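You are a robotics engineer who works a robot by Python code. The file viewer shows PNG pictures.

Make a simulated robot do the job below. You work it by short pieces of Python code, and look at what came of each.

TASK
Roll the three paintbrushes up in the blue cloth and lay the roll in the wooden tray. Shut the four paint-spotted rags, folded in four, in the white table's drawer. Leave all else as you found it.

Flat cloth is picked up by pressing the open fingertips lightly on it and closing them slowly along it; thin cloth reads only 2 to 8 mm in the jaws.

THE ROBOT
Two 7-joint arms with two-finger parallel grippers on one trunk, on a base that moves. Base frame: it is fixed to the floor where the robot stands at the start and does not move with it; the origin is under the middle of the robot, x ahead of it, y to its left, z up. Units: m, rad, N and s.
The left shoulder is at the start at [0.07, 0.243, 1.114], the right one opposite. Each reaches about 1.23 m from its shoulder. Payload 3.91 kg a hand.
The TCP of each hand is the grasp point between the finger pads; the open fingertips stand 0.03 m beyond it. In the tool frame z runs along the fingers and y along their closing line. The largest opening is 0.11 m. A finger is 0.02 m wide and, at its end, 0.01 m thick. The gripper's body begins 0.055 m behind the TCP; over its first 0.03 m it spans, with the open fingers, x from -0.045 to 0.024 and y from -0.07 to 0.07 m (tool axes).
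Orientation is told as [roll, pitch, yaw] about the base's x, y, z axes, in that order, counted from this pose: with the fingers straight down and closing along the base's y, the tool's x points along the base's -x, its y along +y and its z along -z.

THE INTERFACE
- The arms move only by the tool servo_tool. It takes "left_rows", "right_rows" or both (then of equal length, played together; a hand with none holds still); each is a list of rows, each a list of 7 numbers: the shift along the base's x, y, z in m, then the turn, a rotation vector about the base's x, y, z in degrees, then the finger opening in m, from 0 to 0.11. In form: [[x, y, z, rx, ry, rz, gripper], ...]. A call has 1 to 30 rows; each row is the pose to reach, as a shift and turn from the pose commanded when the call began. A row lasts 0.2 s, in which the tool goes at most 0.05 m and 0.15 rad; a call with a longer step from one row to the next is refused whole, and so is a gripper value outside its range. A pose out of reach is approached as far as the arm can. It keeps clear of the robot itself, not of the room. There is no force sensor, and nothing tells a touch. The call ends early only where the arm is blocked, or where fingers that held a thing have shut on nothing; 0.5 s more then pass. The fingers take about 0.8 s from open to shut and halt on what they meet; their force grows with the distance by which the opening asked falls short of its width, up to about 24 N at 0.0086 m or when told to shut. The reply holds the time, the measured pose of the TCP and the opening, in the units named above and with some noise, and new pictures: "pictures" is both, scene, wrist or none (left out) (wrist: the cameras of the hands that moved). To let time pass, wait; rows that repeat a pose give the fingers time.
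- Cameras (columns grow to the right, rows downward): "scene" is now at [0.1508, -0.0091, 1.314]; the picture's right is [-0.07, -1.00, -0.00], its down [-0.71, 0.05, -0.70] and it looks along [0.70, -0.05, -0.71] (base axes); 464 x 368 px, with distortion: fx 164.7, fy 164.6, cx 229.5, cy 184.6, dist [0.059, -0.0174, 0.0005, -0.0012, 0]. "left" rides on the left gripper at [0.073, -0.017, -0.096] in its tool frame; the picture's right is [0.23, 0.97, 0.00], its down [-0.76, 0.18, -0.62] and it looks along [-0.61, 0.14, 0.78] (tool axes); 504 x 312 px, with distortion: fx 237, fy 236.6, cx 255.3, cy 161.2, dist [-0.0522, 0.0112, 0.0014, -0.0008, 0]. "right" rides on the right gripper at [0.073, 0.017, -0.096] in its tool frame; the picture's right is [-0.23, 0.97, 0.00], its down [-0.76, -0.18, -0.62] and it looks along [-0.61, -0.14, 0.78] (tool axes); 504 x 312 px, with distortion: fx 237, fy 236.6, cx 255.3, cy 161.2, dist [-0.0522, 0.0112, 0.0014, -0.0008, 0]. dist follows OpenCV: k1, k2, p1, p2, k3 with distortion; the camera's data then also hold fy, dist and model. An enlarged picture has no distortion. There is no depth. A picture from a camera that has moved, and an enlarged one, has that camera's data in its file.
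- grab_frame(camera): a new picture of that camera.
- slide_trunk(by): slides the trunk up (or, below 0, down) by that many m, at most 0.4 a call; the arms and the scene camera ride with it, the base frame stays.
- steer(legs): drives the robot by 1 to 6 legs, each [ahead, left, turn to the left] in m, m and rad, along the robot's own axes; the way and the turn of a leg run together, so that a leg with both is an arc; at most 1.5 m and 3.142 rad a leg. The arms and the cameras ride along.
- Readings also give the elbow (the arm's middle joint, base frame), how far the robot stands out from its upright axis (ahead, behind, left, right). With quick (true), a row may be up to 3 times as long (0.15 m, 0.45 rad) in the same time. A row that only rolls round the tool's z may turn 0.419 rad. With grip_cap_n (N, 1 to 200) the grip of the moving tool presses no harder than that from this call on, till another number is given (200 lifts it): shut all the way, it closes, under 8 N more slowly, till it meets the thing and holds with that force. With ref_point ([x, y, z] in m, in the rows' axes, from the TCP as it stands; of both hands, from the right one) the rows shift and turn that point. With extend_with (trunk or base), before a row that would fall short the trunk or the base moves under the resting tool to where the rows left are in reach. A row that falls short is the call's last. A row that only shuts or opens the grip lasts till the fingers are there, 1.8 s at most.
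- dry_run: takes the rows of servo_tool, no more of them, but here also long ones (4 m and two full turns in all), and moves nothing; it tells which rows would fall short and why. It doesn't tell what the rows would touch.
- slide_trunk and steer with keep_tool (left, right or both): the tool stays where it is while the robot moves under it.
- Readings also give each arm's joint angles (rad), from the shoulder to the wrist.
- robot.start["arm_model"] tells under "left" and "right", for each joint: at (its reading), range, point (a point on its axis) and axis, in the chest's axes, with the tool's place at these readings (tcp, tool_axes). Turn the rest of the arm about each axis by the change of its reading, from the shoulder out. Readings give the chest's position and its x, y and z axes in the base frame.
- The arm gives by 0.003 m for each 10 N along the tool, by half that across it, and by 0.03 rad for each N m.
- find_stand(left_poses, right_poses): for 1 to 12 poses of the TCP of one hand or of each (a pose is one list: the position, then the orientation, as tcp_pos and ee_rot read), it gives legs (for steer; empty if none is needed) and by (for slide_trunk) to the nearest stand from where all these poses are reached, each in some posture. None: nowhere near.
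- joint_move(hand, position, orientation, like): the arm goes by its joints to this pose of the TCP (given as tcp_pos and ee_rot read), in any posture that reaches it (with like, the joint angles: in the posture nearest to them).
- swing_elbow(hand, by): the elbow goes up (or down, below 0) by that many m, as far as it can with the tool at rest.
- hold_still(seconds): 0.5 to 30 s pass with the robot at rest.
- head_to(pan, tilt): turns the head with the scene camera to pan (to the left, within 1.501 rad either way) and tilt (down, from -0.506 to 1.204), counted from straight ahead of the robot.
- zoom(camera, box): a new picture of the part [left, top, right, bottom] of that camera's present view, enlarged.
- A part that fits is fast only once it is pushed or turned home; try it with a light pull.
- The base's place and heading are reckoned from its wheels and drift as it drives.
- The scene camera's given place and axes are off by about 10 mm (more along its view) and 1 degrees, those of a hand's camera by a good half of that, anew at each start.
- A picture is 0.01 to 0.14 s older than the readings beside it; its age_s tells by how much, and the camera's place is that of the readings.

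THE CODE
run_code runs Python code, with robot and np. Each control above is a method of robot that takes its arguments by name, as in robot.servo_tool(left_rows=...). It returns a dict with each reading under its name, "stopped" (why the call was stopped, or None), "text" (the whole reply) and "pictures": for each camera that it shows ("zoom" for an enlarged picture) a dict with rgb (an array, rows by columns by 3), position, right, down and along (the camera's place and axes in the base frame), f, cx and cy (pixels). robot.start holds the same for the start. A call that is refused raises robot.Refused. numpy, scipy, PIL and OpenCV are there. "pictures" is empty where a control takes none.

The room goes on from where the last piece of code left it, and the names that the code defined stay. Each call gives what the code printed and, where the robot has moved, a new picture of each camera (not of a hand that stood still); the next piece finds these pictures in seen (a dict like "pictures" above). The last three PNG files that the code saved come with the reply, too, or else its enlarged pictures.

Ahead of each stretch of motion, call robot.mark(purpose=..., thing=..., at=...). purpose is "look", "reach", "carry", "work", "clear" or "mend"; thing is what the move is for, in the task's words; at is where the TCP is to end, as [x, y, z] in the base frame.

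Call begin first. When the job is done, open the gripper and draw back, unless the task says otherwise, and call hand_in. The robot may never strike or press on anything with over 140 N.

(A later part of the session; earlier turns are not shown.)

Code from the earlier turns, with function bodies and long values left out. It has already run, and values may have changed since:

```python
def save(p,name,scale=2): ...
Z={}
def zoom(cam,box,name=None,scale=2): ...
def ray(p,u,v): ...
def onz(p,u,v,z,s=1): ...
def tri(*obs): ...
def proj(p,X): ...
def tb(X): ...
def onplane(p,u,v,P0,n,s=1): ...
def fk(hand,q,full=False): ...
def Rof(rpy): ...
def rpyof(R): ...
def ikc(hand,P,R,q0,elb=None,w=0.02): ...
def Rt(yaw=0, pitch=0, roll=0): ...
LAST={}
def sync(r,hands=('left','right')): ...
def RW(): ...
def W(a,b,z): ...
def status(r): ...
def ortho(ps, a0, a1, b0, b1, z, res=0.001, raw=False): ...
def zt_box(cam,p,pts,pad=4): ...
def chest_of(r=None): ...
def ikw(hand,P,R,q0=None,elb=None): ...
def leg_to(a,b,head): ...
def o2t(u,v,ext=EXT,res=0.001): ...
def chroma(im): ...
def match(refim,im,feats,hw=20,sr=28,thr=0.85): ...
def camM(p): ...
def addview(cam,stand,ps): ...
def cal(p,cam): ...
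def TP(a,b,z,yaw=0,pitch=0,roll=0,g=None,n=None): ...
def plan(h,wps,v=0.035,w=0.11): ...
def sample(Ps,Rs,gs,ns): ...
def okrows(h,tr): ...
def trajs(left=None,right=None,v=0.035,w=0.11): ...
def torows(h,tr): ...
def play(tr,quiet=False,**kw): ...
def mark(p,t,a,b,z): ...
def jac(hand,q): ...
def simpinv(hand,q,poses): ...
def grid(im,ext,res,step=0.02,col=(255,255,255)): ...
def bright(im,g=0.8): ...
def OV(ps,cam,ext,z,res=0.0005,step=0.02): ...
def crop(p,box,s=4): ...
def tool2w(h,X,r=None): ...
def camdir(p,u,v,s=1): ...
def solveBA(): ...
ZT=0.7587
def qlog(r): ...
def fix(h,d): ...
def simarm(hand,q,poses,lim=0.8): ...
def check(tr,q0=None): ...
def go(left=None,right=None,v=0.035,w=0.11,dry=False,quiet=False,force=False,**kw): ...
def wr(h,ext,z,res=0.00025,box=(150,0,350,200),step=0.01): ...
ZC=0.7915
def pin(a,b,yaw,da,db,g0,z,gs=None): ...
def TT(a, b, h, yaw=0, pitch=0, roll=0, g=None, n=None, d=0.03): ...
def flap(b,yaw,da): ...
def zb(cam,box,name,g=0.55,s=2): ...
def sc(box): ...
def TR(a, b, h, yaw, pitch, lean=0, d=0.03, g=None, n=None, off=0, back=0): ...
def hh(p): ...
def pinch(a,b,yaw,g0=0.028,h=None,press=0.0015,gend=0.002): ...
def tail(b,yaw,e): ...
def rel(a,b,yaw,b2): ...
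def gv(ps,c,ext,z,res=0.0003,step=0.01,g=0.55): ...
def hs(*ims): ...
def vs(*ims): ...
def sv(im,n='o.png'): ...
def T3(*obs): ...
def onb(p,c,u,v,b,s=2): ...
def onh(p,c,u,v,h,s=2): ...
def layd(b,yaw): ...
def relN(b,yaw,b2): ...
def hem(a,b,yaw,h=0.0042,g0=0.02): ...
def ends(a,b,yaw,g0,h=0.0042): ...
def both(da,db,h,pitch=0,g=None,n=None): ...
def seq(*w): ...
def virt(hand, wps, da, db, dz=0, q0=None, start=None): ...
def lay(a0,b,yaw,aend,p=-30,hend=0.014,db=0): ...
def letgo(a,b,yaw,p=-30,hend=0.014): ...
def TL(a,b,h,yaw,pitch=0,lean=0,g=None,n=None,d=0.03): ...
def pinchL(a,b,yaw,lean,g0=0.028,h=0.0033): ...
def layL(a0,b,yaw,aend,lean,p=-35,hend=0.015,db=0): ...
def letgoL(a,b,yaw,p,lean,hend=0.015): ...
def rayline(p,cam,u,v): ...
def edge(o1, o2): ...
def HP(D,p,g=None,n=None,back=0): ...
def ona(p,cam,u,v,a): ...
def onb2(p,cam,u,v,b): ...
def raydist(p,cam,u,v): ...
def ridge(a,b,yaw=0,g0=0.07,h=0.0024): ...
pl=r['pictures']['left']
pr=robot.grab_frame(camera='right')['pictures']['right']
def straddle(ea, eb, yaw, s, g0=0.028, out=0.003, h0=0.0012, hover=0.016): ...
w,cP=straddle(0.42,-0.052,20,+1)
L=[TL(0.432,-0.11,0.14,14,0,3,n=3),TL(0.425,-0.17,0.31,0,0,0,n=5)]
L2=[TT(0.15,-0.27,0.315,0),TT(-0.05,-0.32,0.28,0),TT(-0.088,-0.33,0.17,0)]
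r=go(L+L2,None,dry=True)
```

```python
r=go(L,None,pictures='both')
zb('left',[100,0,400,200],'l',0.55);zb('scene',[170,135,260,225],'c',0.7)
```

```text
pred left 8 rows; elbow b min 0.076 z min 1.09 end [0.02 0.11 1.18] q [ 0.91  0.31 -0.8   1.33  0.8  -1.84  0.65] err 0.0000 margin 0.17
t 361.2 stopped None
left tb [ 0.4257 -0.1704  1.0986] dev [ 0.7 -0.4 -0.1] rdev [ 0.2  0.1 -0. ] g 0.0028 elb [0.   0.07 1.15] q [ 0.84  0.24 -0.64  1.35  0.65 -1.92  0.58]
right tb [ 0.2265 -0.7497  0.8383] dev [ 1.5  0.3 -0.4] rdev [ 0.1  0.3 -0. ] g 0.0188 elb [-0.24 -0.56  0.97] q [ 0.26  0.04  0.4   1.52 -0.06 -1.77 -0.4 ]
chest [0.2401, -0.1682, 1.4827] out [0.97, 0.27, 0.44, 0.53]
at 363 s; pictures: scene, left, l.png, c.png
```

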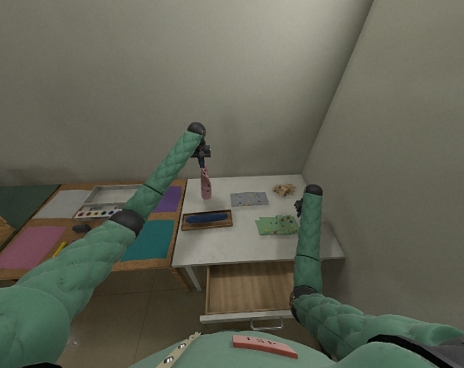

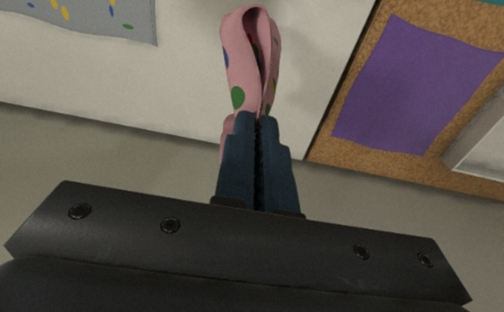

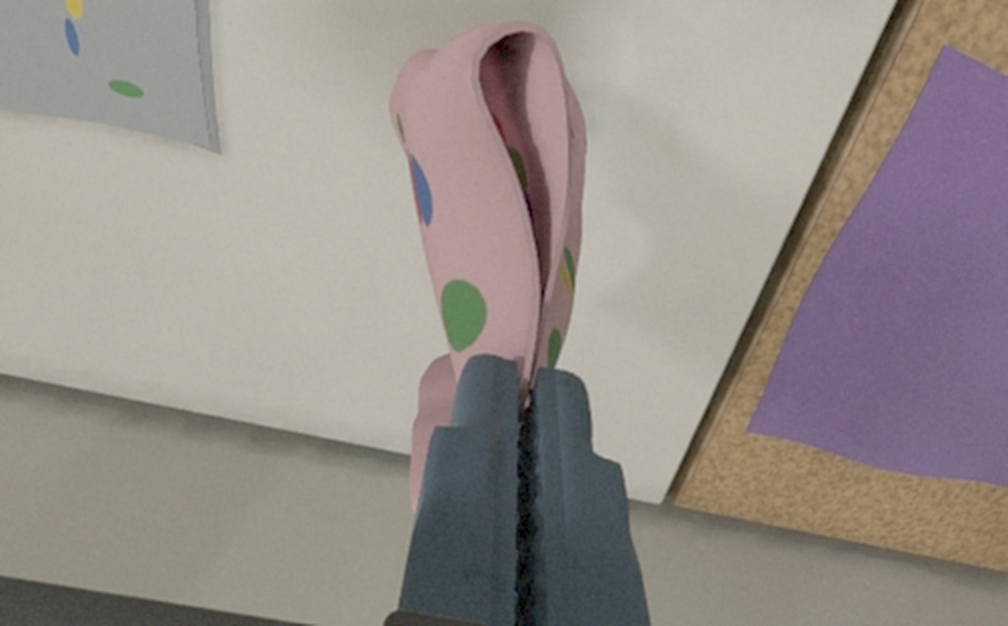

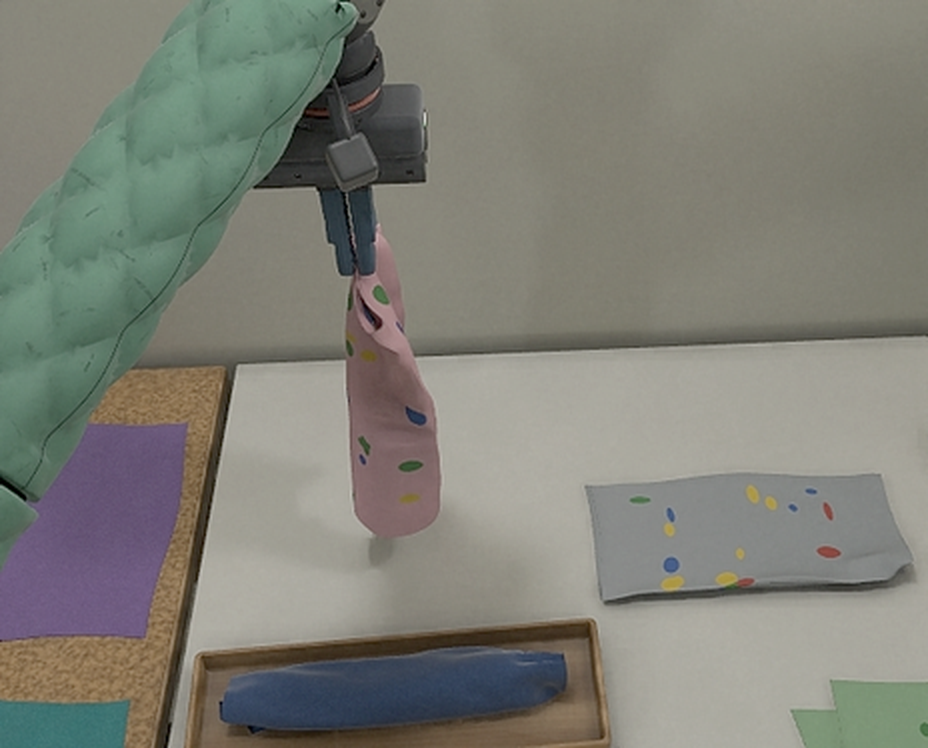

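```python
L2=[TT(0.33,-0.32,0.315,0),TT(0.10,-0.35,0.30,0),TT(-0.06,-0.335,0.275,0),TT(-0.09,-0.325,0.155,0)]
r=go(L2,None,dry=True)
assert 'every row is in reach' in r['text']
r=go(L2,None,v=0.03,pictures='both')
zb('left',[60,0,440,200],'l',0.55);zb('scene',[190,215,310,335],'c',0.7)
```

```text
pred left 22 rows; elbow b min 0.041 z min 1.15 end [-0.03  0.17  1.16] q [ 0.87  0.45 -1.71  2.17  0.8  -1.58  1.75] err 0.0000 margin 0.10
22 rows every row is in reach
 pred left 25 rows; elbow b min 0.041 z min 1.15 end [-0.01  0.17  1.18] q [ 0.93  0.45 -1.76  2.17  0.83 -1.54  1.79] err 0.0000 margin 0.10
t 371.7 stopped None
left tb [-0.0888 -0.3244  0.9433] dev [ 1.2  0.6 -0.4] rdev [ 0.1  0.2 -0. ] g 0.0028 elb [-0.05  0.17  1.14] q [ 0.8   0.46 -1.64  2.17  0.77 -1.63  1.71]
right tb [ 0.2263 -0.7496  0.8385] dev [ 1.3  0.4 -0.2] rdev [ 0.1  0.3 -0. ] g 0.0188 elb [-0.24 -0.56  0.97] q [ 0.26  0.04  0.39  1.51 -0.06 -1.77 -0.4 ]
chest [0.2373, -0.169, 1.4827] out [0.76, 0.27, 0.53, 0.53]
at 372 s; pictures: scene, left, l.png, c.png
```

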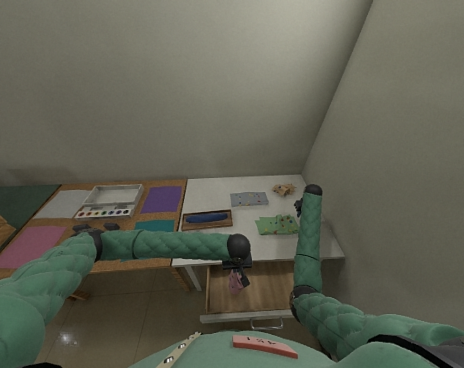

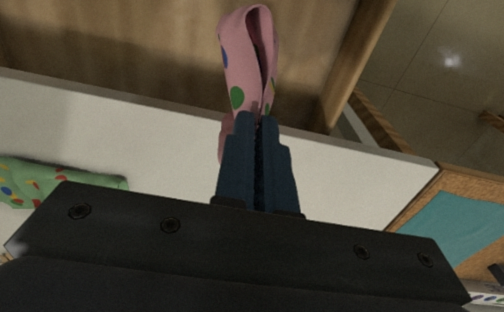

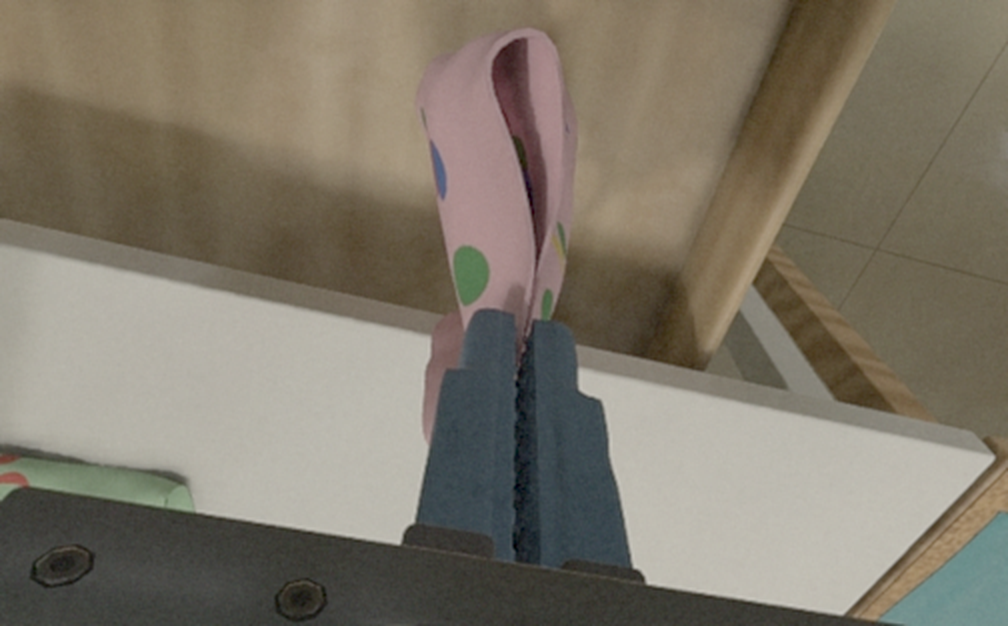

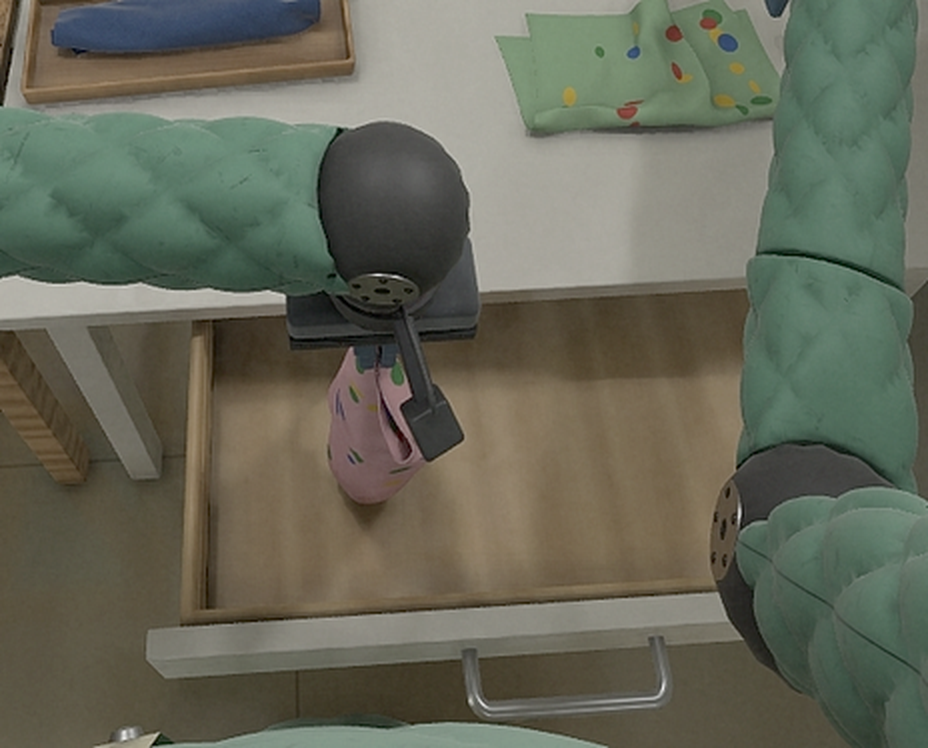

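```python
mark('work','pink rag',-0.085,-0.345,ZT-0.075)
L=[TT(-0.09,-0.332,0.122,0,n=2),TT(-0.09,-0.375,0.085,0,n=3),TT(-0.088,-0.43,0.04,0,n=3),TT(-0.086,-0.475,0.0,0,n=3)]
r=go(L,None,pictures='both')
zb('left',[160,0,500,210],'l',0.55);zb('scene',[205,245,295,325],'c',0.7)
```

```text
pred left 11 rows; elbow b min 0.017 z min 1.07 end [-0.07  0.02  1.07] q [ 0.7   0.16 -1.72  1.7   0.67 -1.45  1.66] err 0.0000 margin 0.38
t 374.8 stopped None
left tb [-0.0851 -0.4752  0.7875] dev [ 0.9 -0.2 -1.2] rdev [ 0.2  0.2 -0. ] g 0.0028 elb [-0.07  0.02  1.06] q [ 0.69  0.17 -1.71  1.71  0.66 -1.46  1.66]
right tb [ 0.2265 -0.7504  0.8379] dev [ 1.5 -0.4 -0.8] rdev [ 0.1  0.3 -0. ] g 0.0188 elb [-0.24 -0.56  0.97] q [ 0.26  0.04  0.39  1.51 -0.06 -1.77 -0.4 ]
chest [0.2383, -0.1717, 1.4835] out [0.76, 0.27, 0.36, 0.53]
at 375 s; pictures: scene, left, l.png, c.png
```

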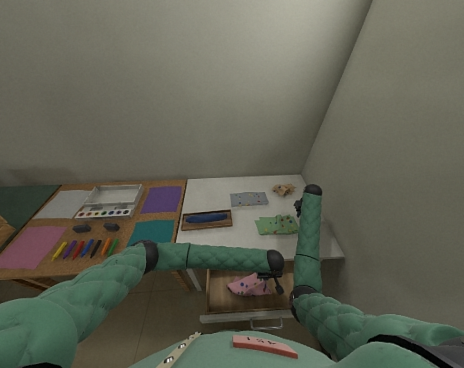

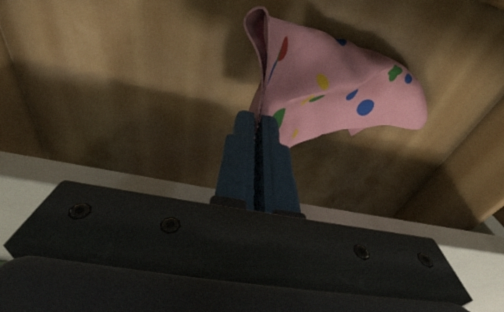

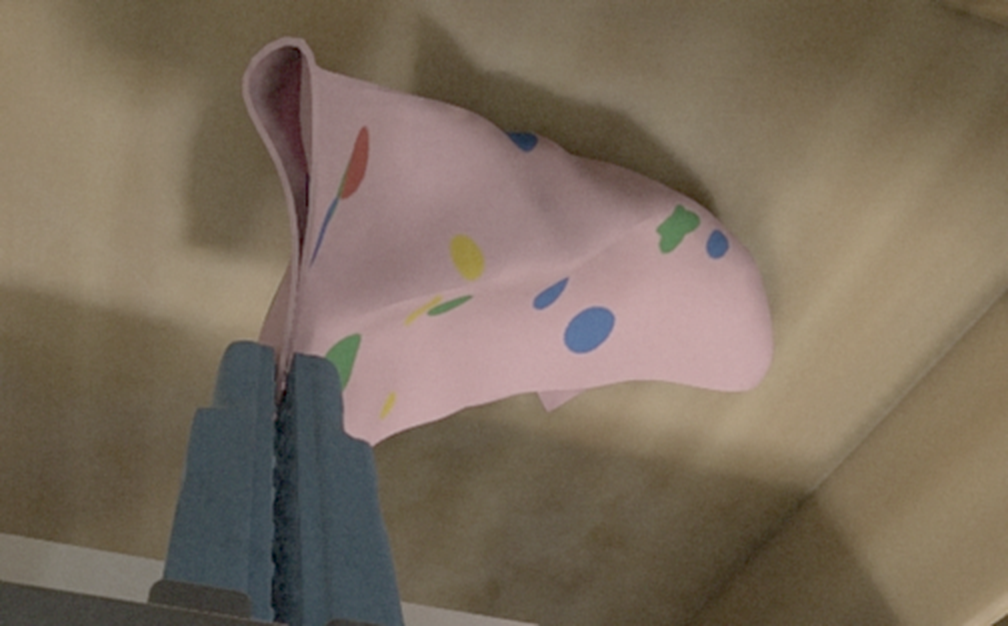

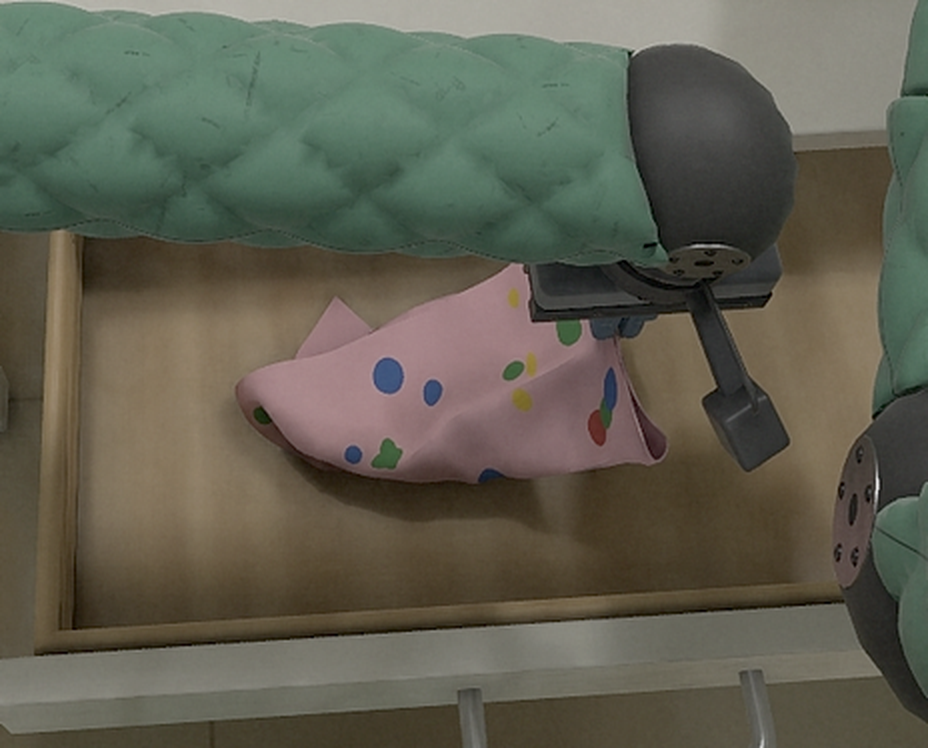

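```python
mark('mend','pink rag',-0.085,-0.59,ZT-0.05)
r=robot.swing_elbow(hand='right',by=0.05);LAST.update(r);status(r)
L=[TL(-0.086,-0.53,-0.03,0,0,4,n=3),TL(-0.086,-0.59,-0.08,0,0,6,n=4)]
r=go(L,None,dry=True)
assert 'every row is in reach' in r['text']
r=go(L,None,pictures='both')
zb('left',[160,0,504,230],'l',0.55);zb('scene',[215,245,305,325],'c',0.7)
```

```text
t 377.0 stopped None
left tb [-0.0853 -0.4755  0.7887] dev [ 0.7 -0.5 -0. ] rdev [ 0.1  0.2 -0. ] g 0.0028 elb [-0.07  0.02  1.06] q [ 0.69  0.17 -1.7   1.71  0.66 -1.46  1.66]
right tb [ 0.2262 -0.7499  0.8384] dev [ 1.2  0.1 -0.3] rdev [ 0.   0.2 -0. ] g 0.0188 elb [-0.28 -0.76  1.02] q [ 0.2   0.47 -0.1   1.52  0.48 -1.67  0.06]
chest [0.2383, -0.1727, 1.4823] out [0.75, 0.27, 0.36, 0.57]
 pred left 7 rows; elbow b min -0.087 z min 1.04 end [-0.1  -0.09  1.04] q [ 0.61 -0.03 -1.71  1.37  0.62 -1.24  1.58] err 0.0000 margin 0.38
7 rows every row is in reach
 pred left 7 rows; elbow b min -0.087 z min 1.04 end [-0.1  -0.09  1.04] q [ 0.61 -0.03 -1.71  1.37  0.62 -1.24  1.58] err 0.0000 margin 0.38
t 378.8 stopped None
left tb [-0.0854 -0.5866  0.7082] dev [ 0.6  0.2 -0.3] rdev [-0.1 -0.1  0.2] g 0.0028 elb [-0.11 -0.08  1.04] q [ 0.61 -0.02 -1.71  1.38  0.61 -1.24  1.59]
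right tb [ 0.2263 -0.7501  0.8383] dev [ 1.3 -0.1 -0.4] rdev [ 0.1  0.3 -0. ] g 0.0188 elb [-0.28 -0.76  1.02] q [ 0.2   0.47 -0.1   1.52  0.48 -1.67  0.06]
chest [0.2386, -0.1743, 1.483] out [0.75, 0.27, 0.31, 0.57]
at 379 s; pictures: scene, left, l.png, c.png
```

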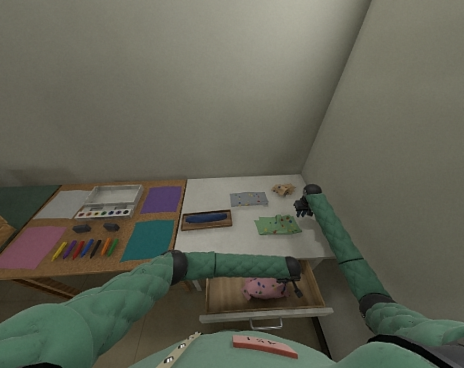

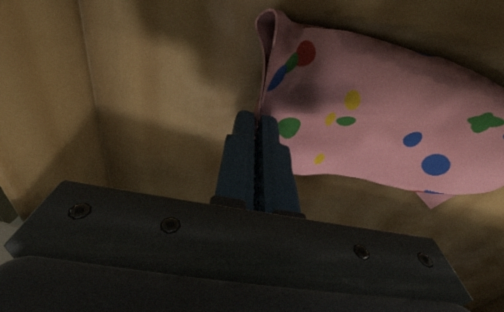

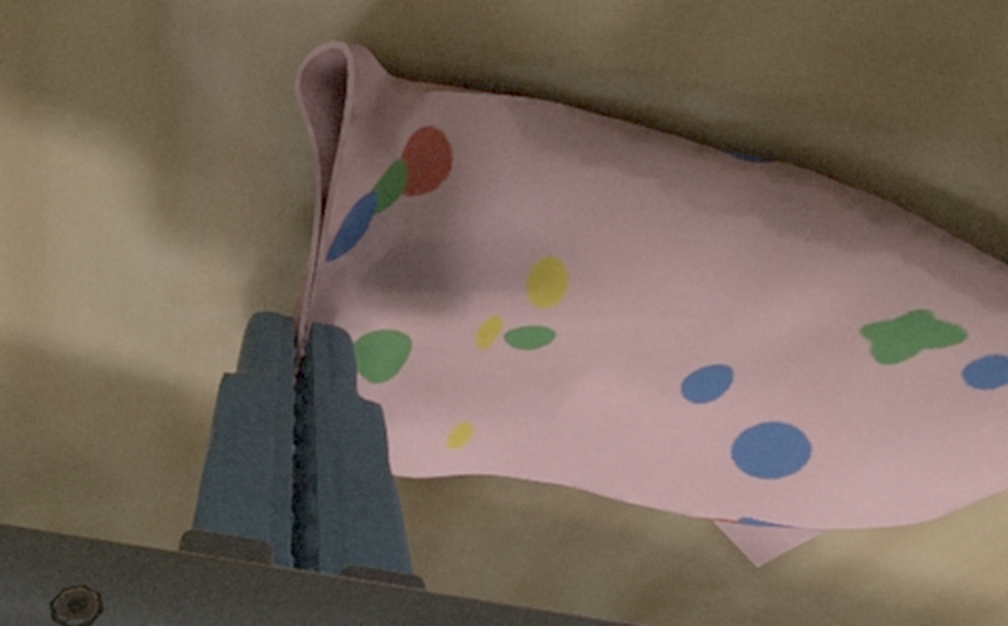

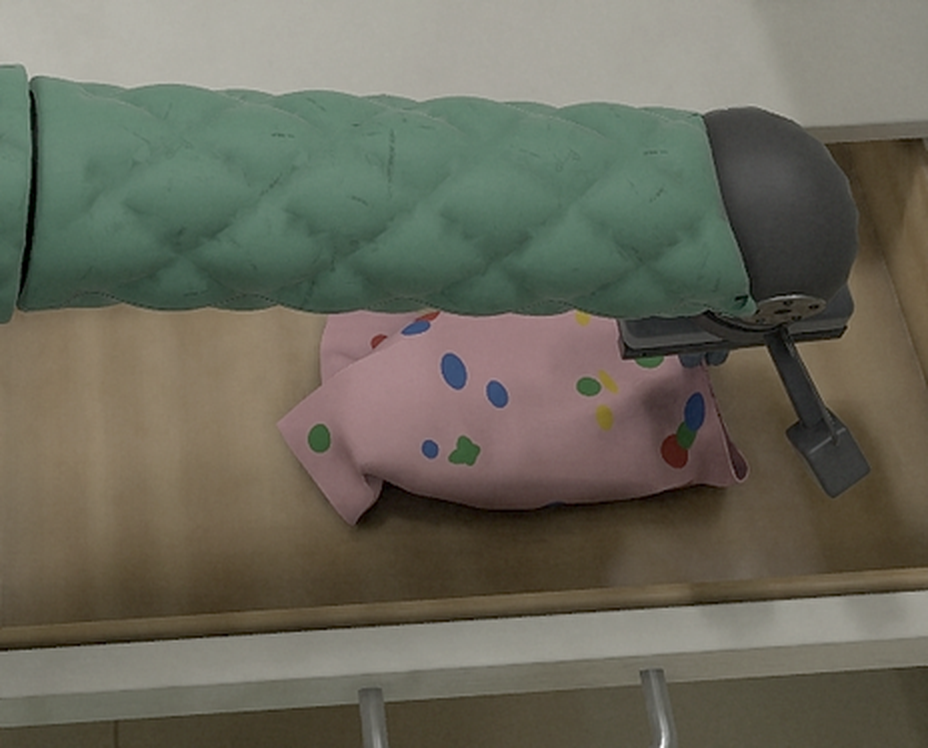

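```python
mark('mend','pink rag',0.29,-0.41,ZC+0.03)
L=[TT(-0.088,-0.50,0.06,-15),TT(-0.085,-0.42,0.175,-65),TT(-0.05,-0.408,0.19,-90)]
L2=[TT(0.03,-0.408,0.14,-90,0),TT(0.13,-0.408,0.06,-90,0),TT(0.29,-0.408,0.035,-90,0)]
r=go(L+L2,None,dry=True)
assert 'every row is in reach' in r['text']
r=go(L,None,pictures='both')
zb('left',[60,0,440,200],'l',0.55);zb('scene',[205,225,305,325],'c',0.7)
```

```text
pred left 29 rows; elbow b min -0.065 z min 1.05 end [ 0.07 -0.02  1.24] q [ 1.12  0.1  -1.82  1.12  1.26 -1.13 -0.43] err 0.0000 margin 0.42
29 rows every row is in reach
 pred left 17 rows; elbow b min -0.065 z min 1.05 end [0.08 0.07 1.27] q [ 1.17  0.26 -1.88  2.05  1.03 -1.41  0.32] err 0.0000 margin 0.42
t 382.7 stopped None
left tb [-0.0488 -0.4087  0.9787] dev [ 1.2 -0.7 -0. ] rdev [ 0.1  0.2 -0.1] g 0.0028 elb [0.07 0.07 1.27] q [ 1.17  0.26 -1.87  2.06  1.03 -1.42  0.33]
right tb [ 0.2262 -0.7501  0.8383] dev [ 1.2 -0.1 -0.4] rdev [ 0.1  0.3 -0. ] g 0.0188 elb [-0.28 -0.76  1.02] q [ 0.2   0.47 -0.1   1.52  0.48 -1.67  0.06]
chest [0.2393, -0.1716, 1.4832] out [0.75, 0.27, 0.42, 0.57]
at 385 s; pictures: scene, left, l.png, c.png
```

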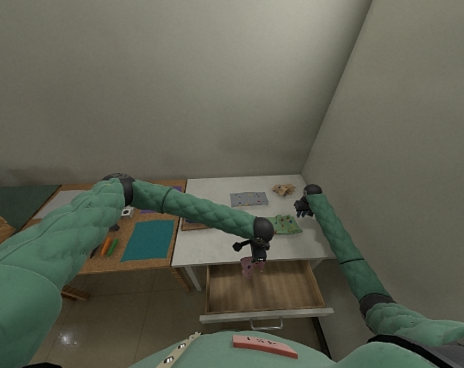

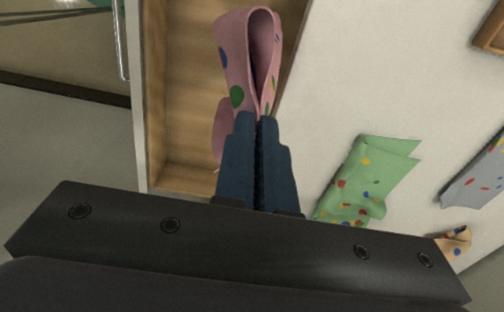

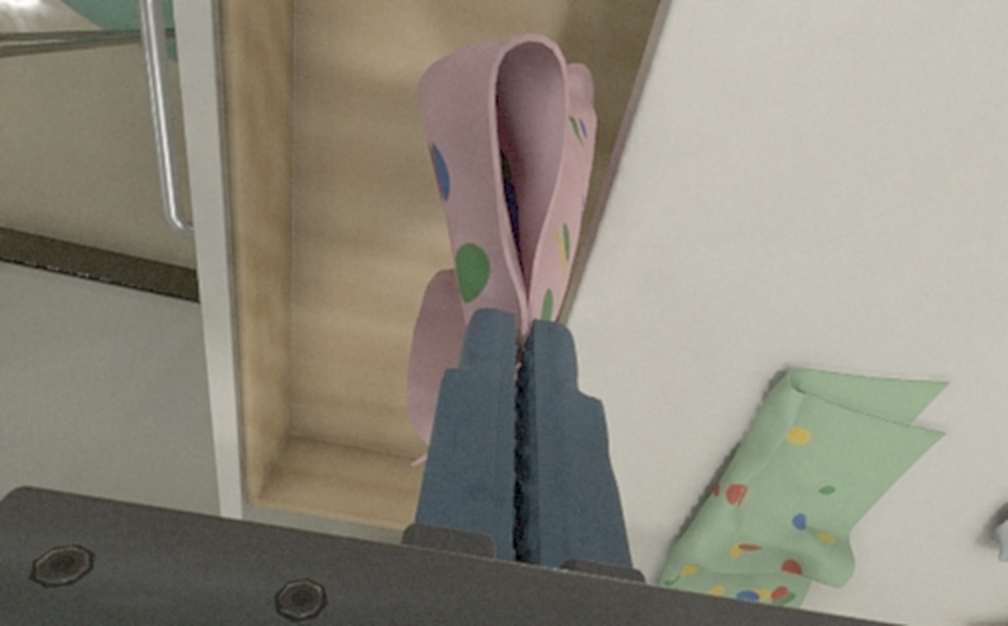

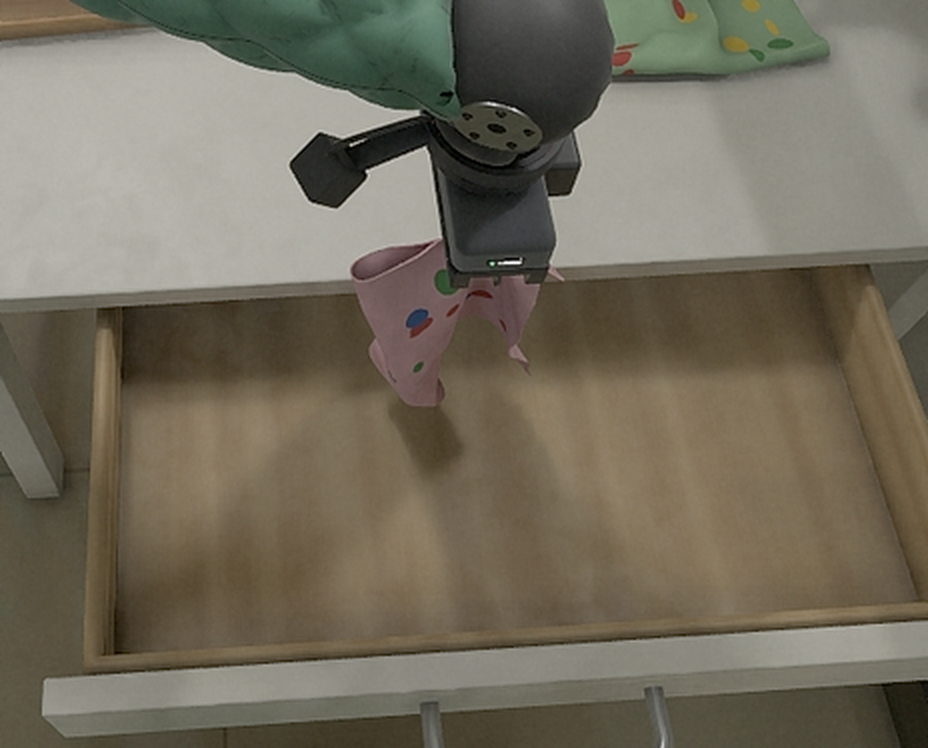

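```python
L2=[TT(0.025,-0.412,0.11,-90,0),TT(0.075,-0.412,0.045,-90,0),TT(0.16,-0.412,0.028,-90,5),TT(0.295,-0.412,0.028,-90,5)]
r=go(L2,None,v=0.03,pictures='both')
zb('left',[0,0,400,220],'l',0.55);zb('scene',[205,195,295,275],'c',0.7)
```

```text
pred left 15 rows; elbow b min -0.037 z min 1.22 end [ 0.07 -0.04  1.23] q [ 1.1   0.07 -1.79  1.02  1.35 -1.17 -0.53] err 0.0000 margin 0.47
t 390.3 stopped None
left tb [ 0.2985 -0.4123  0.8158] dev [ 0.9 -0.3 -0.8] rdev [-0.2 -0.  -0.1] g 0.0028 elb [ 0.07 -0.03  1.23] q [ 1.1   0.08 -1.78  1.05  1.34 -1.17 -0.51]
right tb [ 0.2266 -0.75    0.8381] dev [ 1.6  0.  -0.6] rdev [0.1 0.3 0.1] g 0.0188 elb [-0.28 -0.76  1.02] q [ 0.19  0.47 -0.09  1.52  0.48 -1.67  0.06]
chest [0.2416, -0.1719, 1.4837] out [0.86, 0.27, 0.34, 0.57]
at 390 s; pictures: scene, left, l.png, c.png
```

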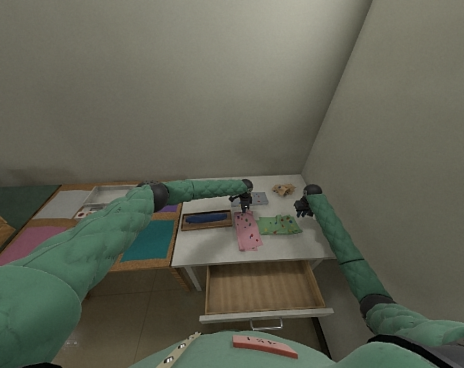

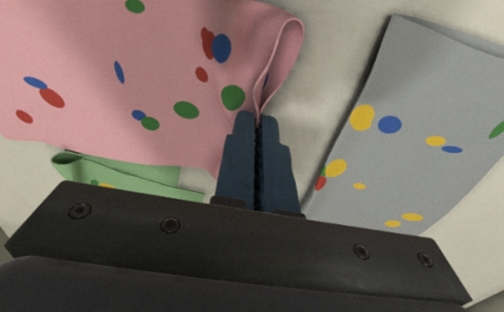

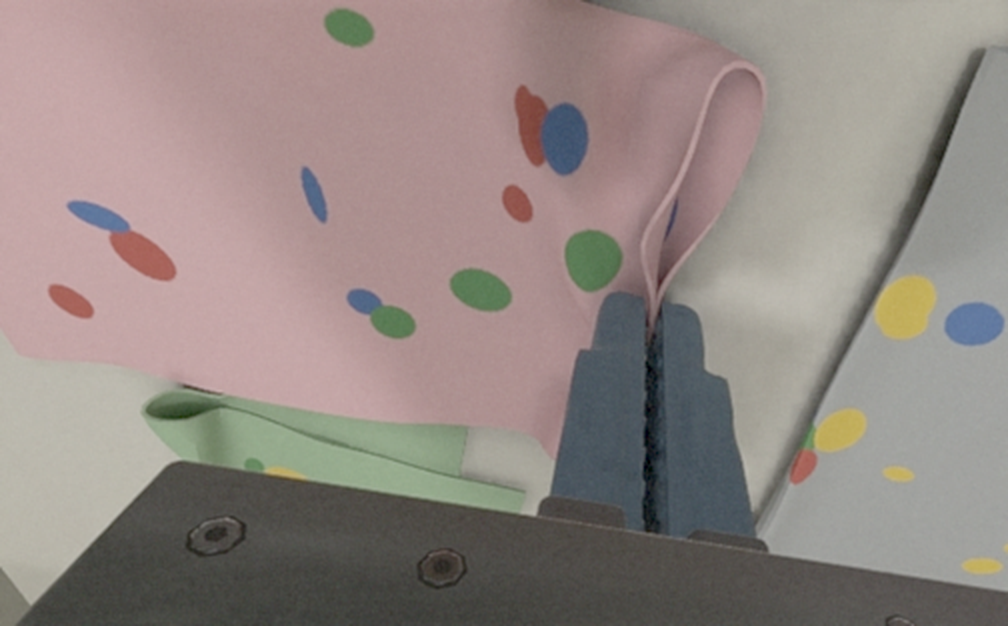

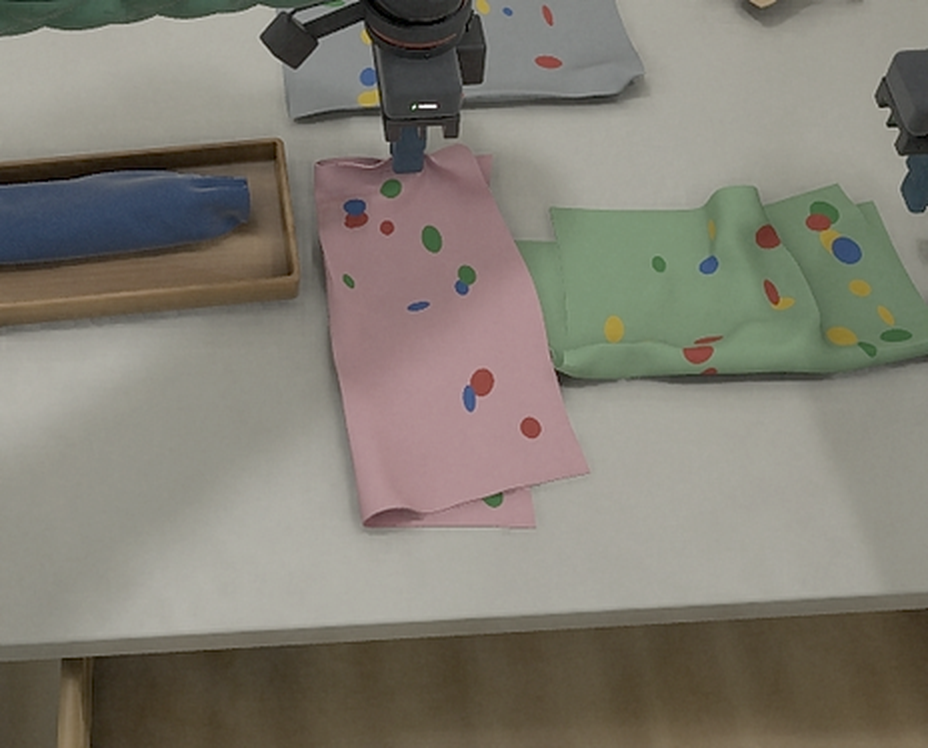

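```python
c=Z['c']
for nme,uv in dict(top=(590,472),bot=(535,527),crease=(364,525),farTop=(470,146),farBot=(492,156),farCrease=(316,162)).items(): print(nme,onh(c,'scene',*uv,0.004))
sv(gv([c],'scene',(0.0,0.36,-0.62,-0.30),ZT+0.004,0.0004,0.01,0.7),'o.png')
```

```text
top [ 0.0779 -0.4992  0.004 ]
bot [ 0.047  -0.4603  0.004 ]
crease [ 0.0545 -0.36    0.004 ]
farTop [ 0.3195 -0.4621  0.004 ]
farBot [ 0.3099 -0.4764  0.004 ]
farCrease [ 0.313 -0.352  0.004]
at 390 s; pictures: o.png
```

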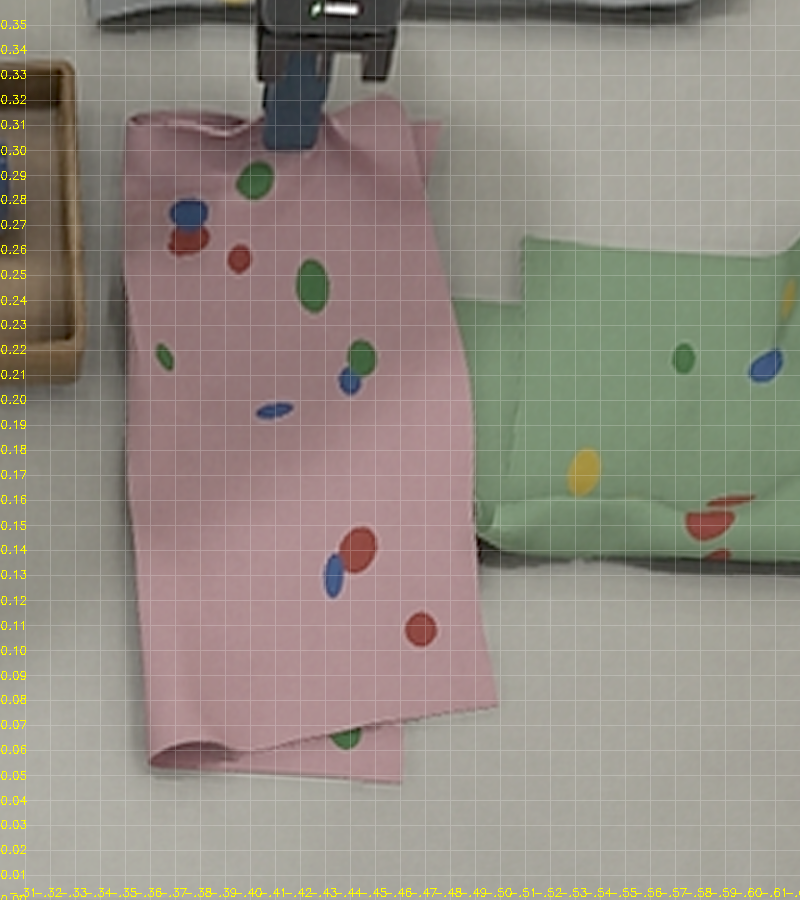

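```python
mark('work','pink rag',0.084,-0.414,ZC+0.002)
R_=[TT(0.125,-0.50,0.045,3,g=0.0),TT(0.101,-0.448,0.016,5,n=3),TT(0.101,-0.448,0.0026,5,n=2),TT(0.083,-0.412,0.0026,-5,n=5),TT(0.083,-0.416,0.03,-5,n=2),TT(0.12,-0.56,0.055,0,n=5)]
r=go(None,R_,pictures='both')
c=zb('scene',[205,195,295,275],'c',0.7)
sv(gv([c],'scene',(0.0,0.36,-0.62,-0.30),ZT+0.004,0.0004,0.01,0.7),'o.png')
```

```text
pred right 25 rows; elbow b min -0.845 z min 0.99 end [-0.29 -0.85  1.06] q [ 0.2   0.68 -0.63  1.83  0.66 -1.57  0.65] err 0.0000 margin 0.31
Traceback (most recent call last):
  File "code146", line 3, in <module>
    r=go(None,R_,pictures='both')
  File "code22", line 25, in go
    if not ok and not force: raise RuntimeError('elbow near wall')
                             ^^^^^^^^^^^^^^^^^^^^^^^^^^^^^^^^^^^^^
RuntimeError: elbow near wall
at 390 s; pictures: none, as the robot has not moved
```

```python
r=robot.swing_elbow(hand='right',by=-0.05);LAST.update(r);status(r)
r=go(None,R_,pictures='both')
c=zb('scene',[205,195,295,275],'c',0.7)
sv(gv([c],'scene',(0.0,0.36,-0.62,-0.30),ZT+0.004,0.0004,0.01,0.7),'o.png')
```

```text
t 391.9 stopped None
left tb [ 0.2986 -0.4117  0.8161] dev [ 1.   0.3 -0.5] rdev [-0.2 -0.  -0.1] g 0.0028 elb [ 0.07 -0.03  1.23] q [ 1.1   0.08 -1.78  1.05  1.33 -1.17 -0.51]
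right tb [ 0.2263 -0.7494  0.8383] dev [ 1.3  0.6 -0.4] rdev [0.3 0.2 0.1] g 0.0188 elb [-0.25 -0.59  0.97] q [ 0.23  0.11  0.31  1.52  0.04 -1.77 -0.32]
chest [0.2407, -0.1692, 1.4832] out [0.86, 0.27, 0.34, 0.53]
 pred right 25 rows; elbow b min -0.630 z min 0.94 end [-0.37 -0.63  0.95] q [ 0.    0.21 -0.1   1.83  0.22 -1.8   0.16] err 0.0000 margin 0.19
t 397.5 stopped None
left tb [ 0.298  -0.4118  0.8163] dev [ 0.4  0.2 -0.3] rdev [-0.1 -0.  -0.1] g 0.0028 elb [ 0.07 -0.03  1.23] q [ 1.1   0.08 -1.78  1.05  1.34 -1.18 -0.51]
right tb [ 0.1211 -0.5597  0.844 ] dev [1.1 0.3 0.3] rdev [ 0.2 -0.1 -0.2] g 0.0 elb [-0.38 -0.55  0.94] q [-0.01  0.06  0.03  1.85  0.06 -1.83 -0.01]
chest [0.2388, -0.1696, 1.4828] out [0.86, 0.27, 0.34, 0.34]
at 398 s; pictures: scene, right, c.png, o.png
```

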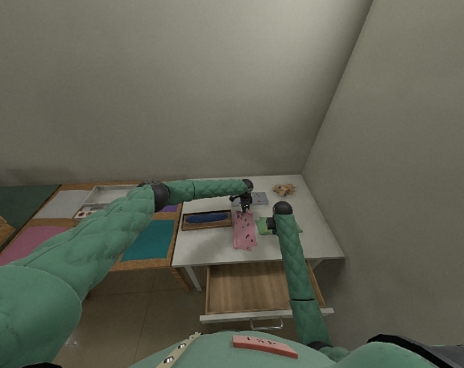

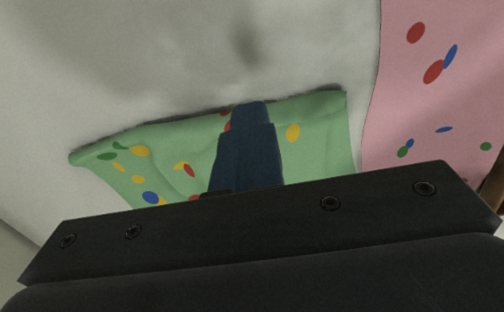

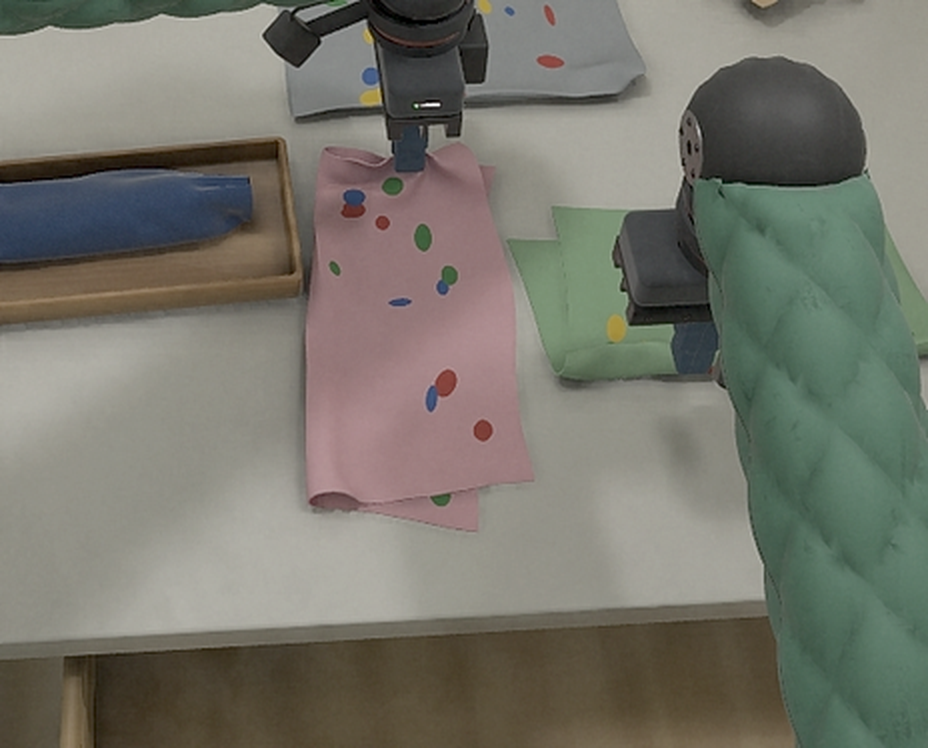

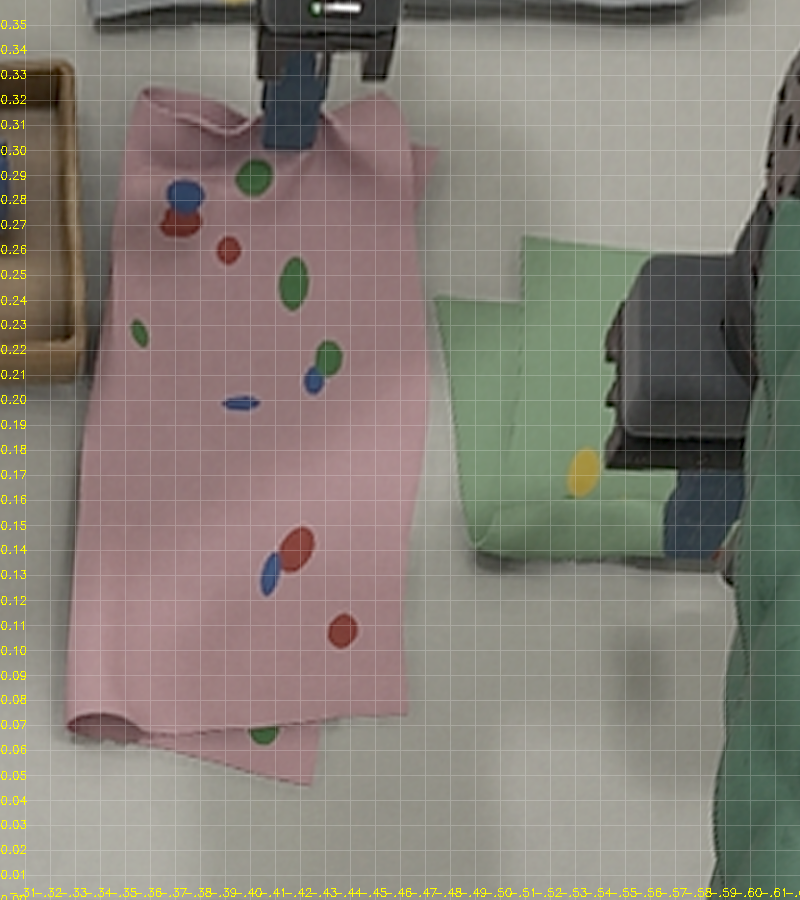

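```python
u=np.array([0.5,-0.866]);Af=np.array([0.0585,-0.4095])
def cw(g,h,n): 
    c_=Af+u*g/2;return TT(c_[0],c_[1],h,30,g=g,n=n)
mark('mend','pink rag',0.062,-0.416,ZC)
R_=[cw(0.046,0.02,5),cw(0.046,0.0016,3),cw(0.038,0.0016,1),cw(0.03,0.0016,1),cw(0.022,0.0016,1),cw(0.013,0.0016,1),cw(0.013,0.0016,1),cw(0.014,0.03,2),TT(0.15,-0.66,0.055,0,g=0.028,n=7)]
r=go(None,R_,grip_cap_n=14,pictures='both')
c=zb('scene',[205,195,295,275],'c',0.7)
sv(gv([c],'scene',(0.0,0.36,-0.62,-0.30),ZT+0.004,0.0004,0.01,0.7),'o.png')
```

```text
pred right 25 rows; elbow b min -0.788 z min 0.94 end [-0.33 -0.79  1.02] q [ 0.08  0.54 -0.25  1.73  0.54 -1.66  0.3 ] err 0.0000 margin 0.19
t 403.4 stopped None
left tb [ 0.2981 -0.4116  0.8165] dev [ 0.5  0.4 -0.1] rdev [-0.1 -0.  -0.1] g 0.0028 elb [ 0.07 -0.03  1.23] q [ 1.1   0.08 -1.78  1.05  1.34 -1.18 -0.51]
right tb [ 0.1505 -0.66    0.844 ] dev [ 0.5 -0.   0.3] rdev [0.1 0.2 0.1] g 0.0286 elb [-0.35 -0.61  0.95] q [ 0.05  0.15  0.13  1.75  0.15 -1.82 -0.1 ]
chest [0.239, -0.17, 1.4831] out [0.86, 0.27, 0.34, 0.44]
at 403 s; pictures: scene, right, c.png, o.png
```

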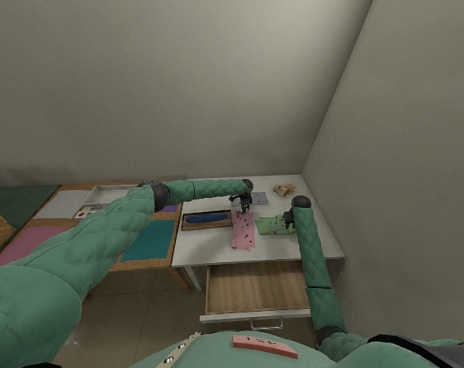

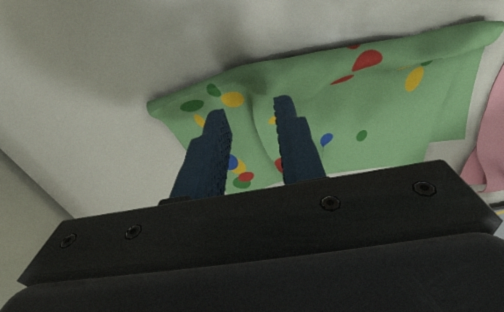

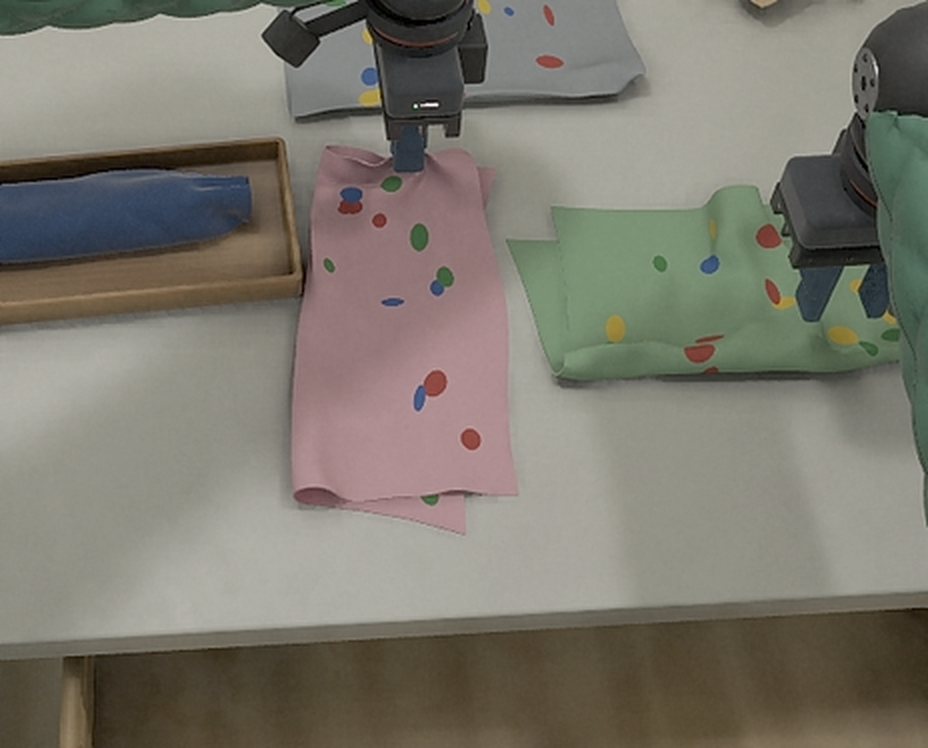

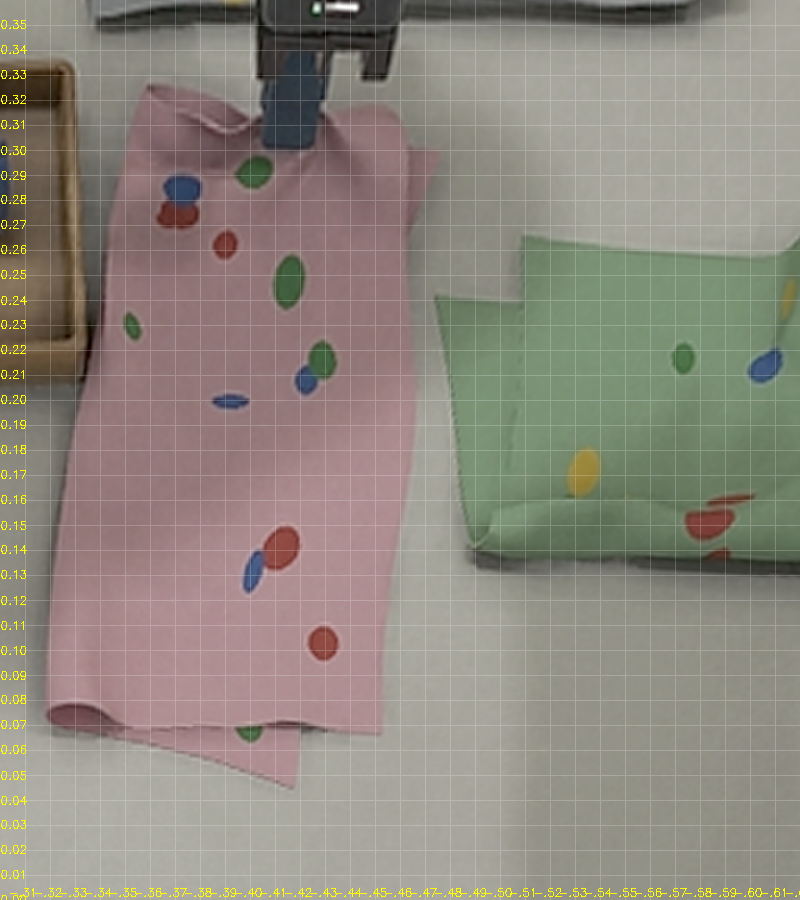

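```python
mark('work','pink rag',0.053,-0.378,ZT+0.043)
L=[TT(0.262,-0.408,0.072,-91,0,n=3),TT(0.195,-0.398,0.102,-93,-12,n=4),TT(0.125,-0.388,0.078,-96,-30,n=4),TT(0.076,-0.381,0.024,-98,-45,n=4)]
L=[TL(0.262,-0.408,0.072,-91,0,n=3),TL(0.195,-0.398,0.102,-93,-12,n=4),TL(0.125,-0.388,0.078,-96,-30,n=4),TL(0.076,-0.381,0.024,-98,-45,n=4)]
r=go(L,None,pictures='both')
zb('left',[100,0,480,220],'l',0.55)
c=zb('scene',[205,205,295,285],'c',0.7)
```

```text
pred left 15 rows; elbow b min -0.018 z min 1.19 end [0.04 0.06 1.19] q [ 1.02  0.23 -2.15  1.77  0.02 -1.37  0.46] err 0.0000 margin 0.42
t 406.9 stopped None
left tb [ 0.0551 -0.3781  0.8038] dev [ 0.1 -0.1 -0.1] rdev [ 0.1 -0.1 -0.1] g 0.0028 elb [0.03 0.06 1.19] q [ 1.02  0.24 -2.15  1.78  0.02 -1.38  0.46]
right tb [ 0.1509 -0.6602  0.8435] dev [ 0.9 -0.2 -0.2] rdev [-0.   0.3  0.2] g 0.0286 elb [-0.35 -0.61  0.95] q [ 0.05  0.15  0.13  1.75  0.15 -1.82 -0.1 ]
chest [0.2373, -0.1702, 1.4826] out [0.68, 0.27, 0.42, 0.44]
at 407 s; pictures: scene, left, l.png, c.png
```

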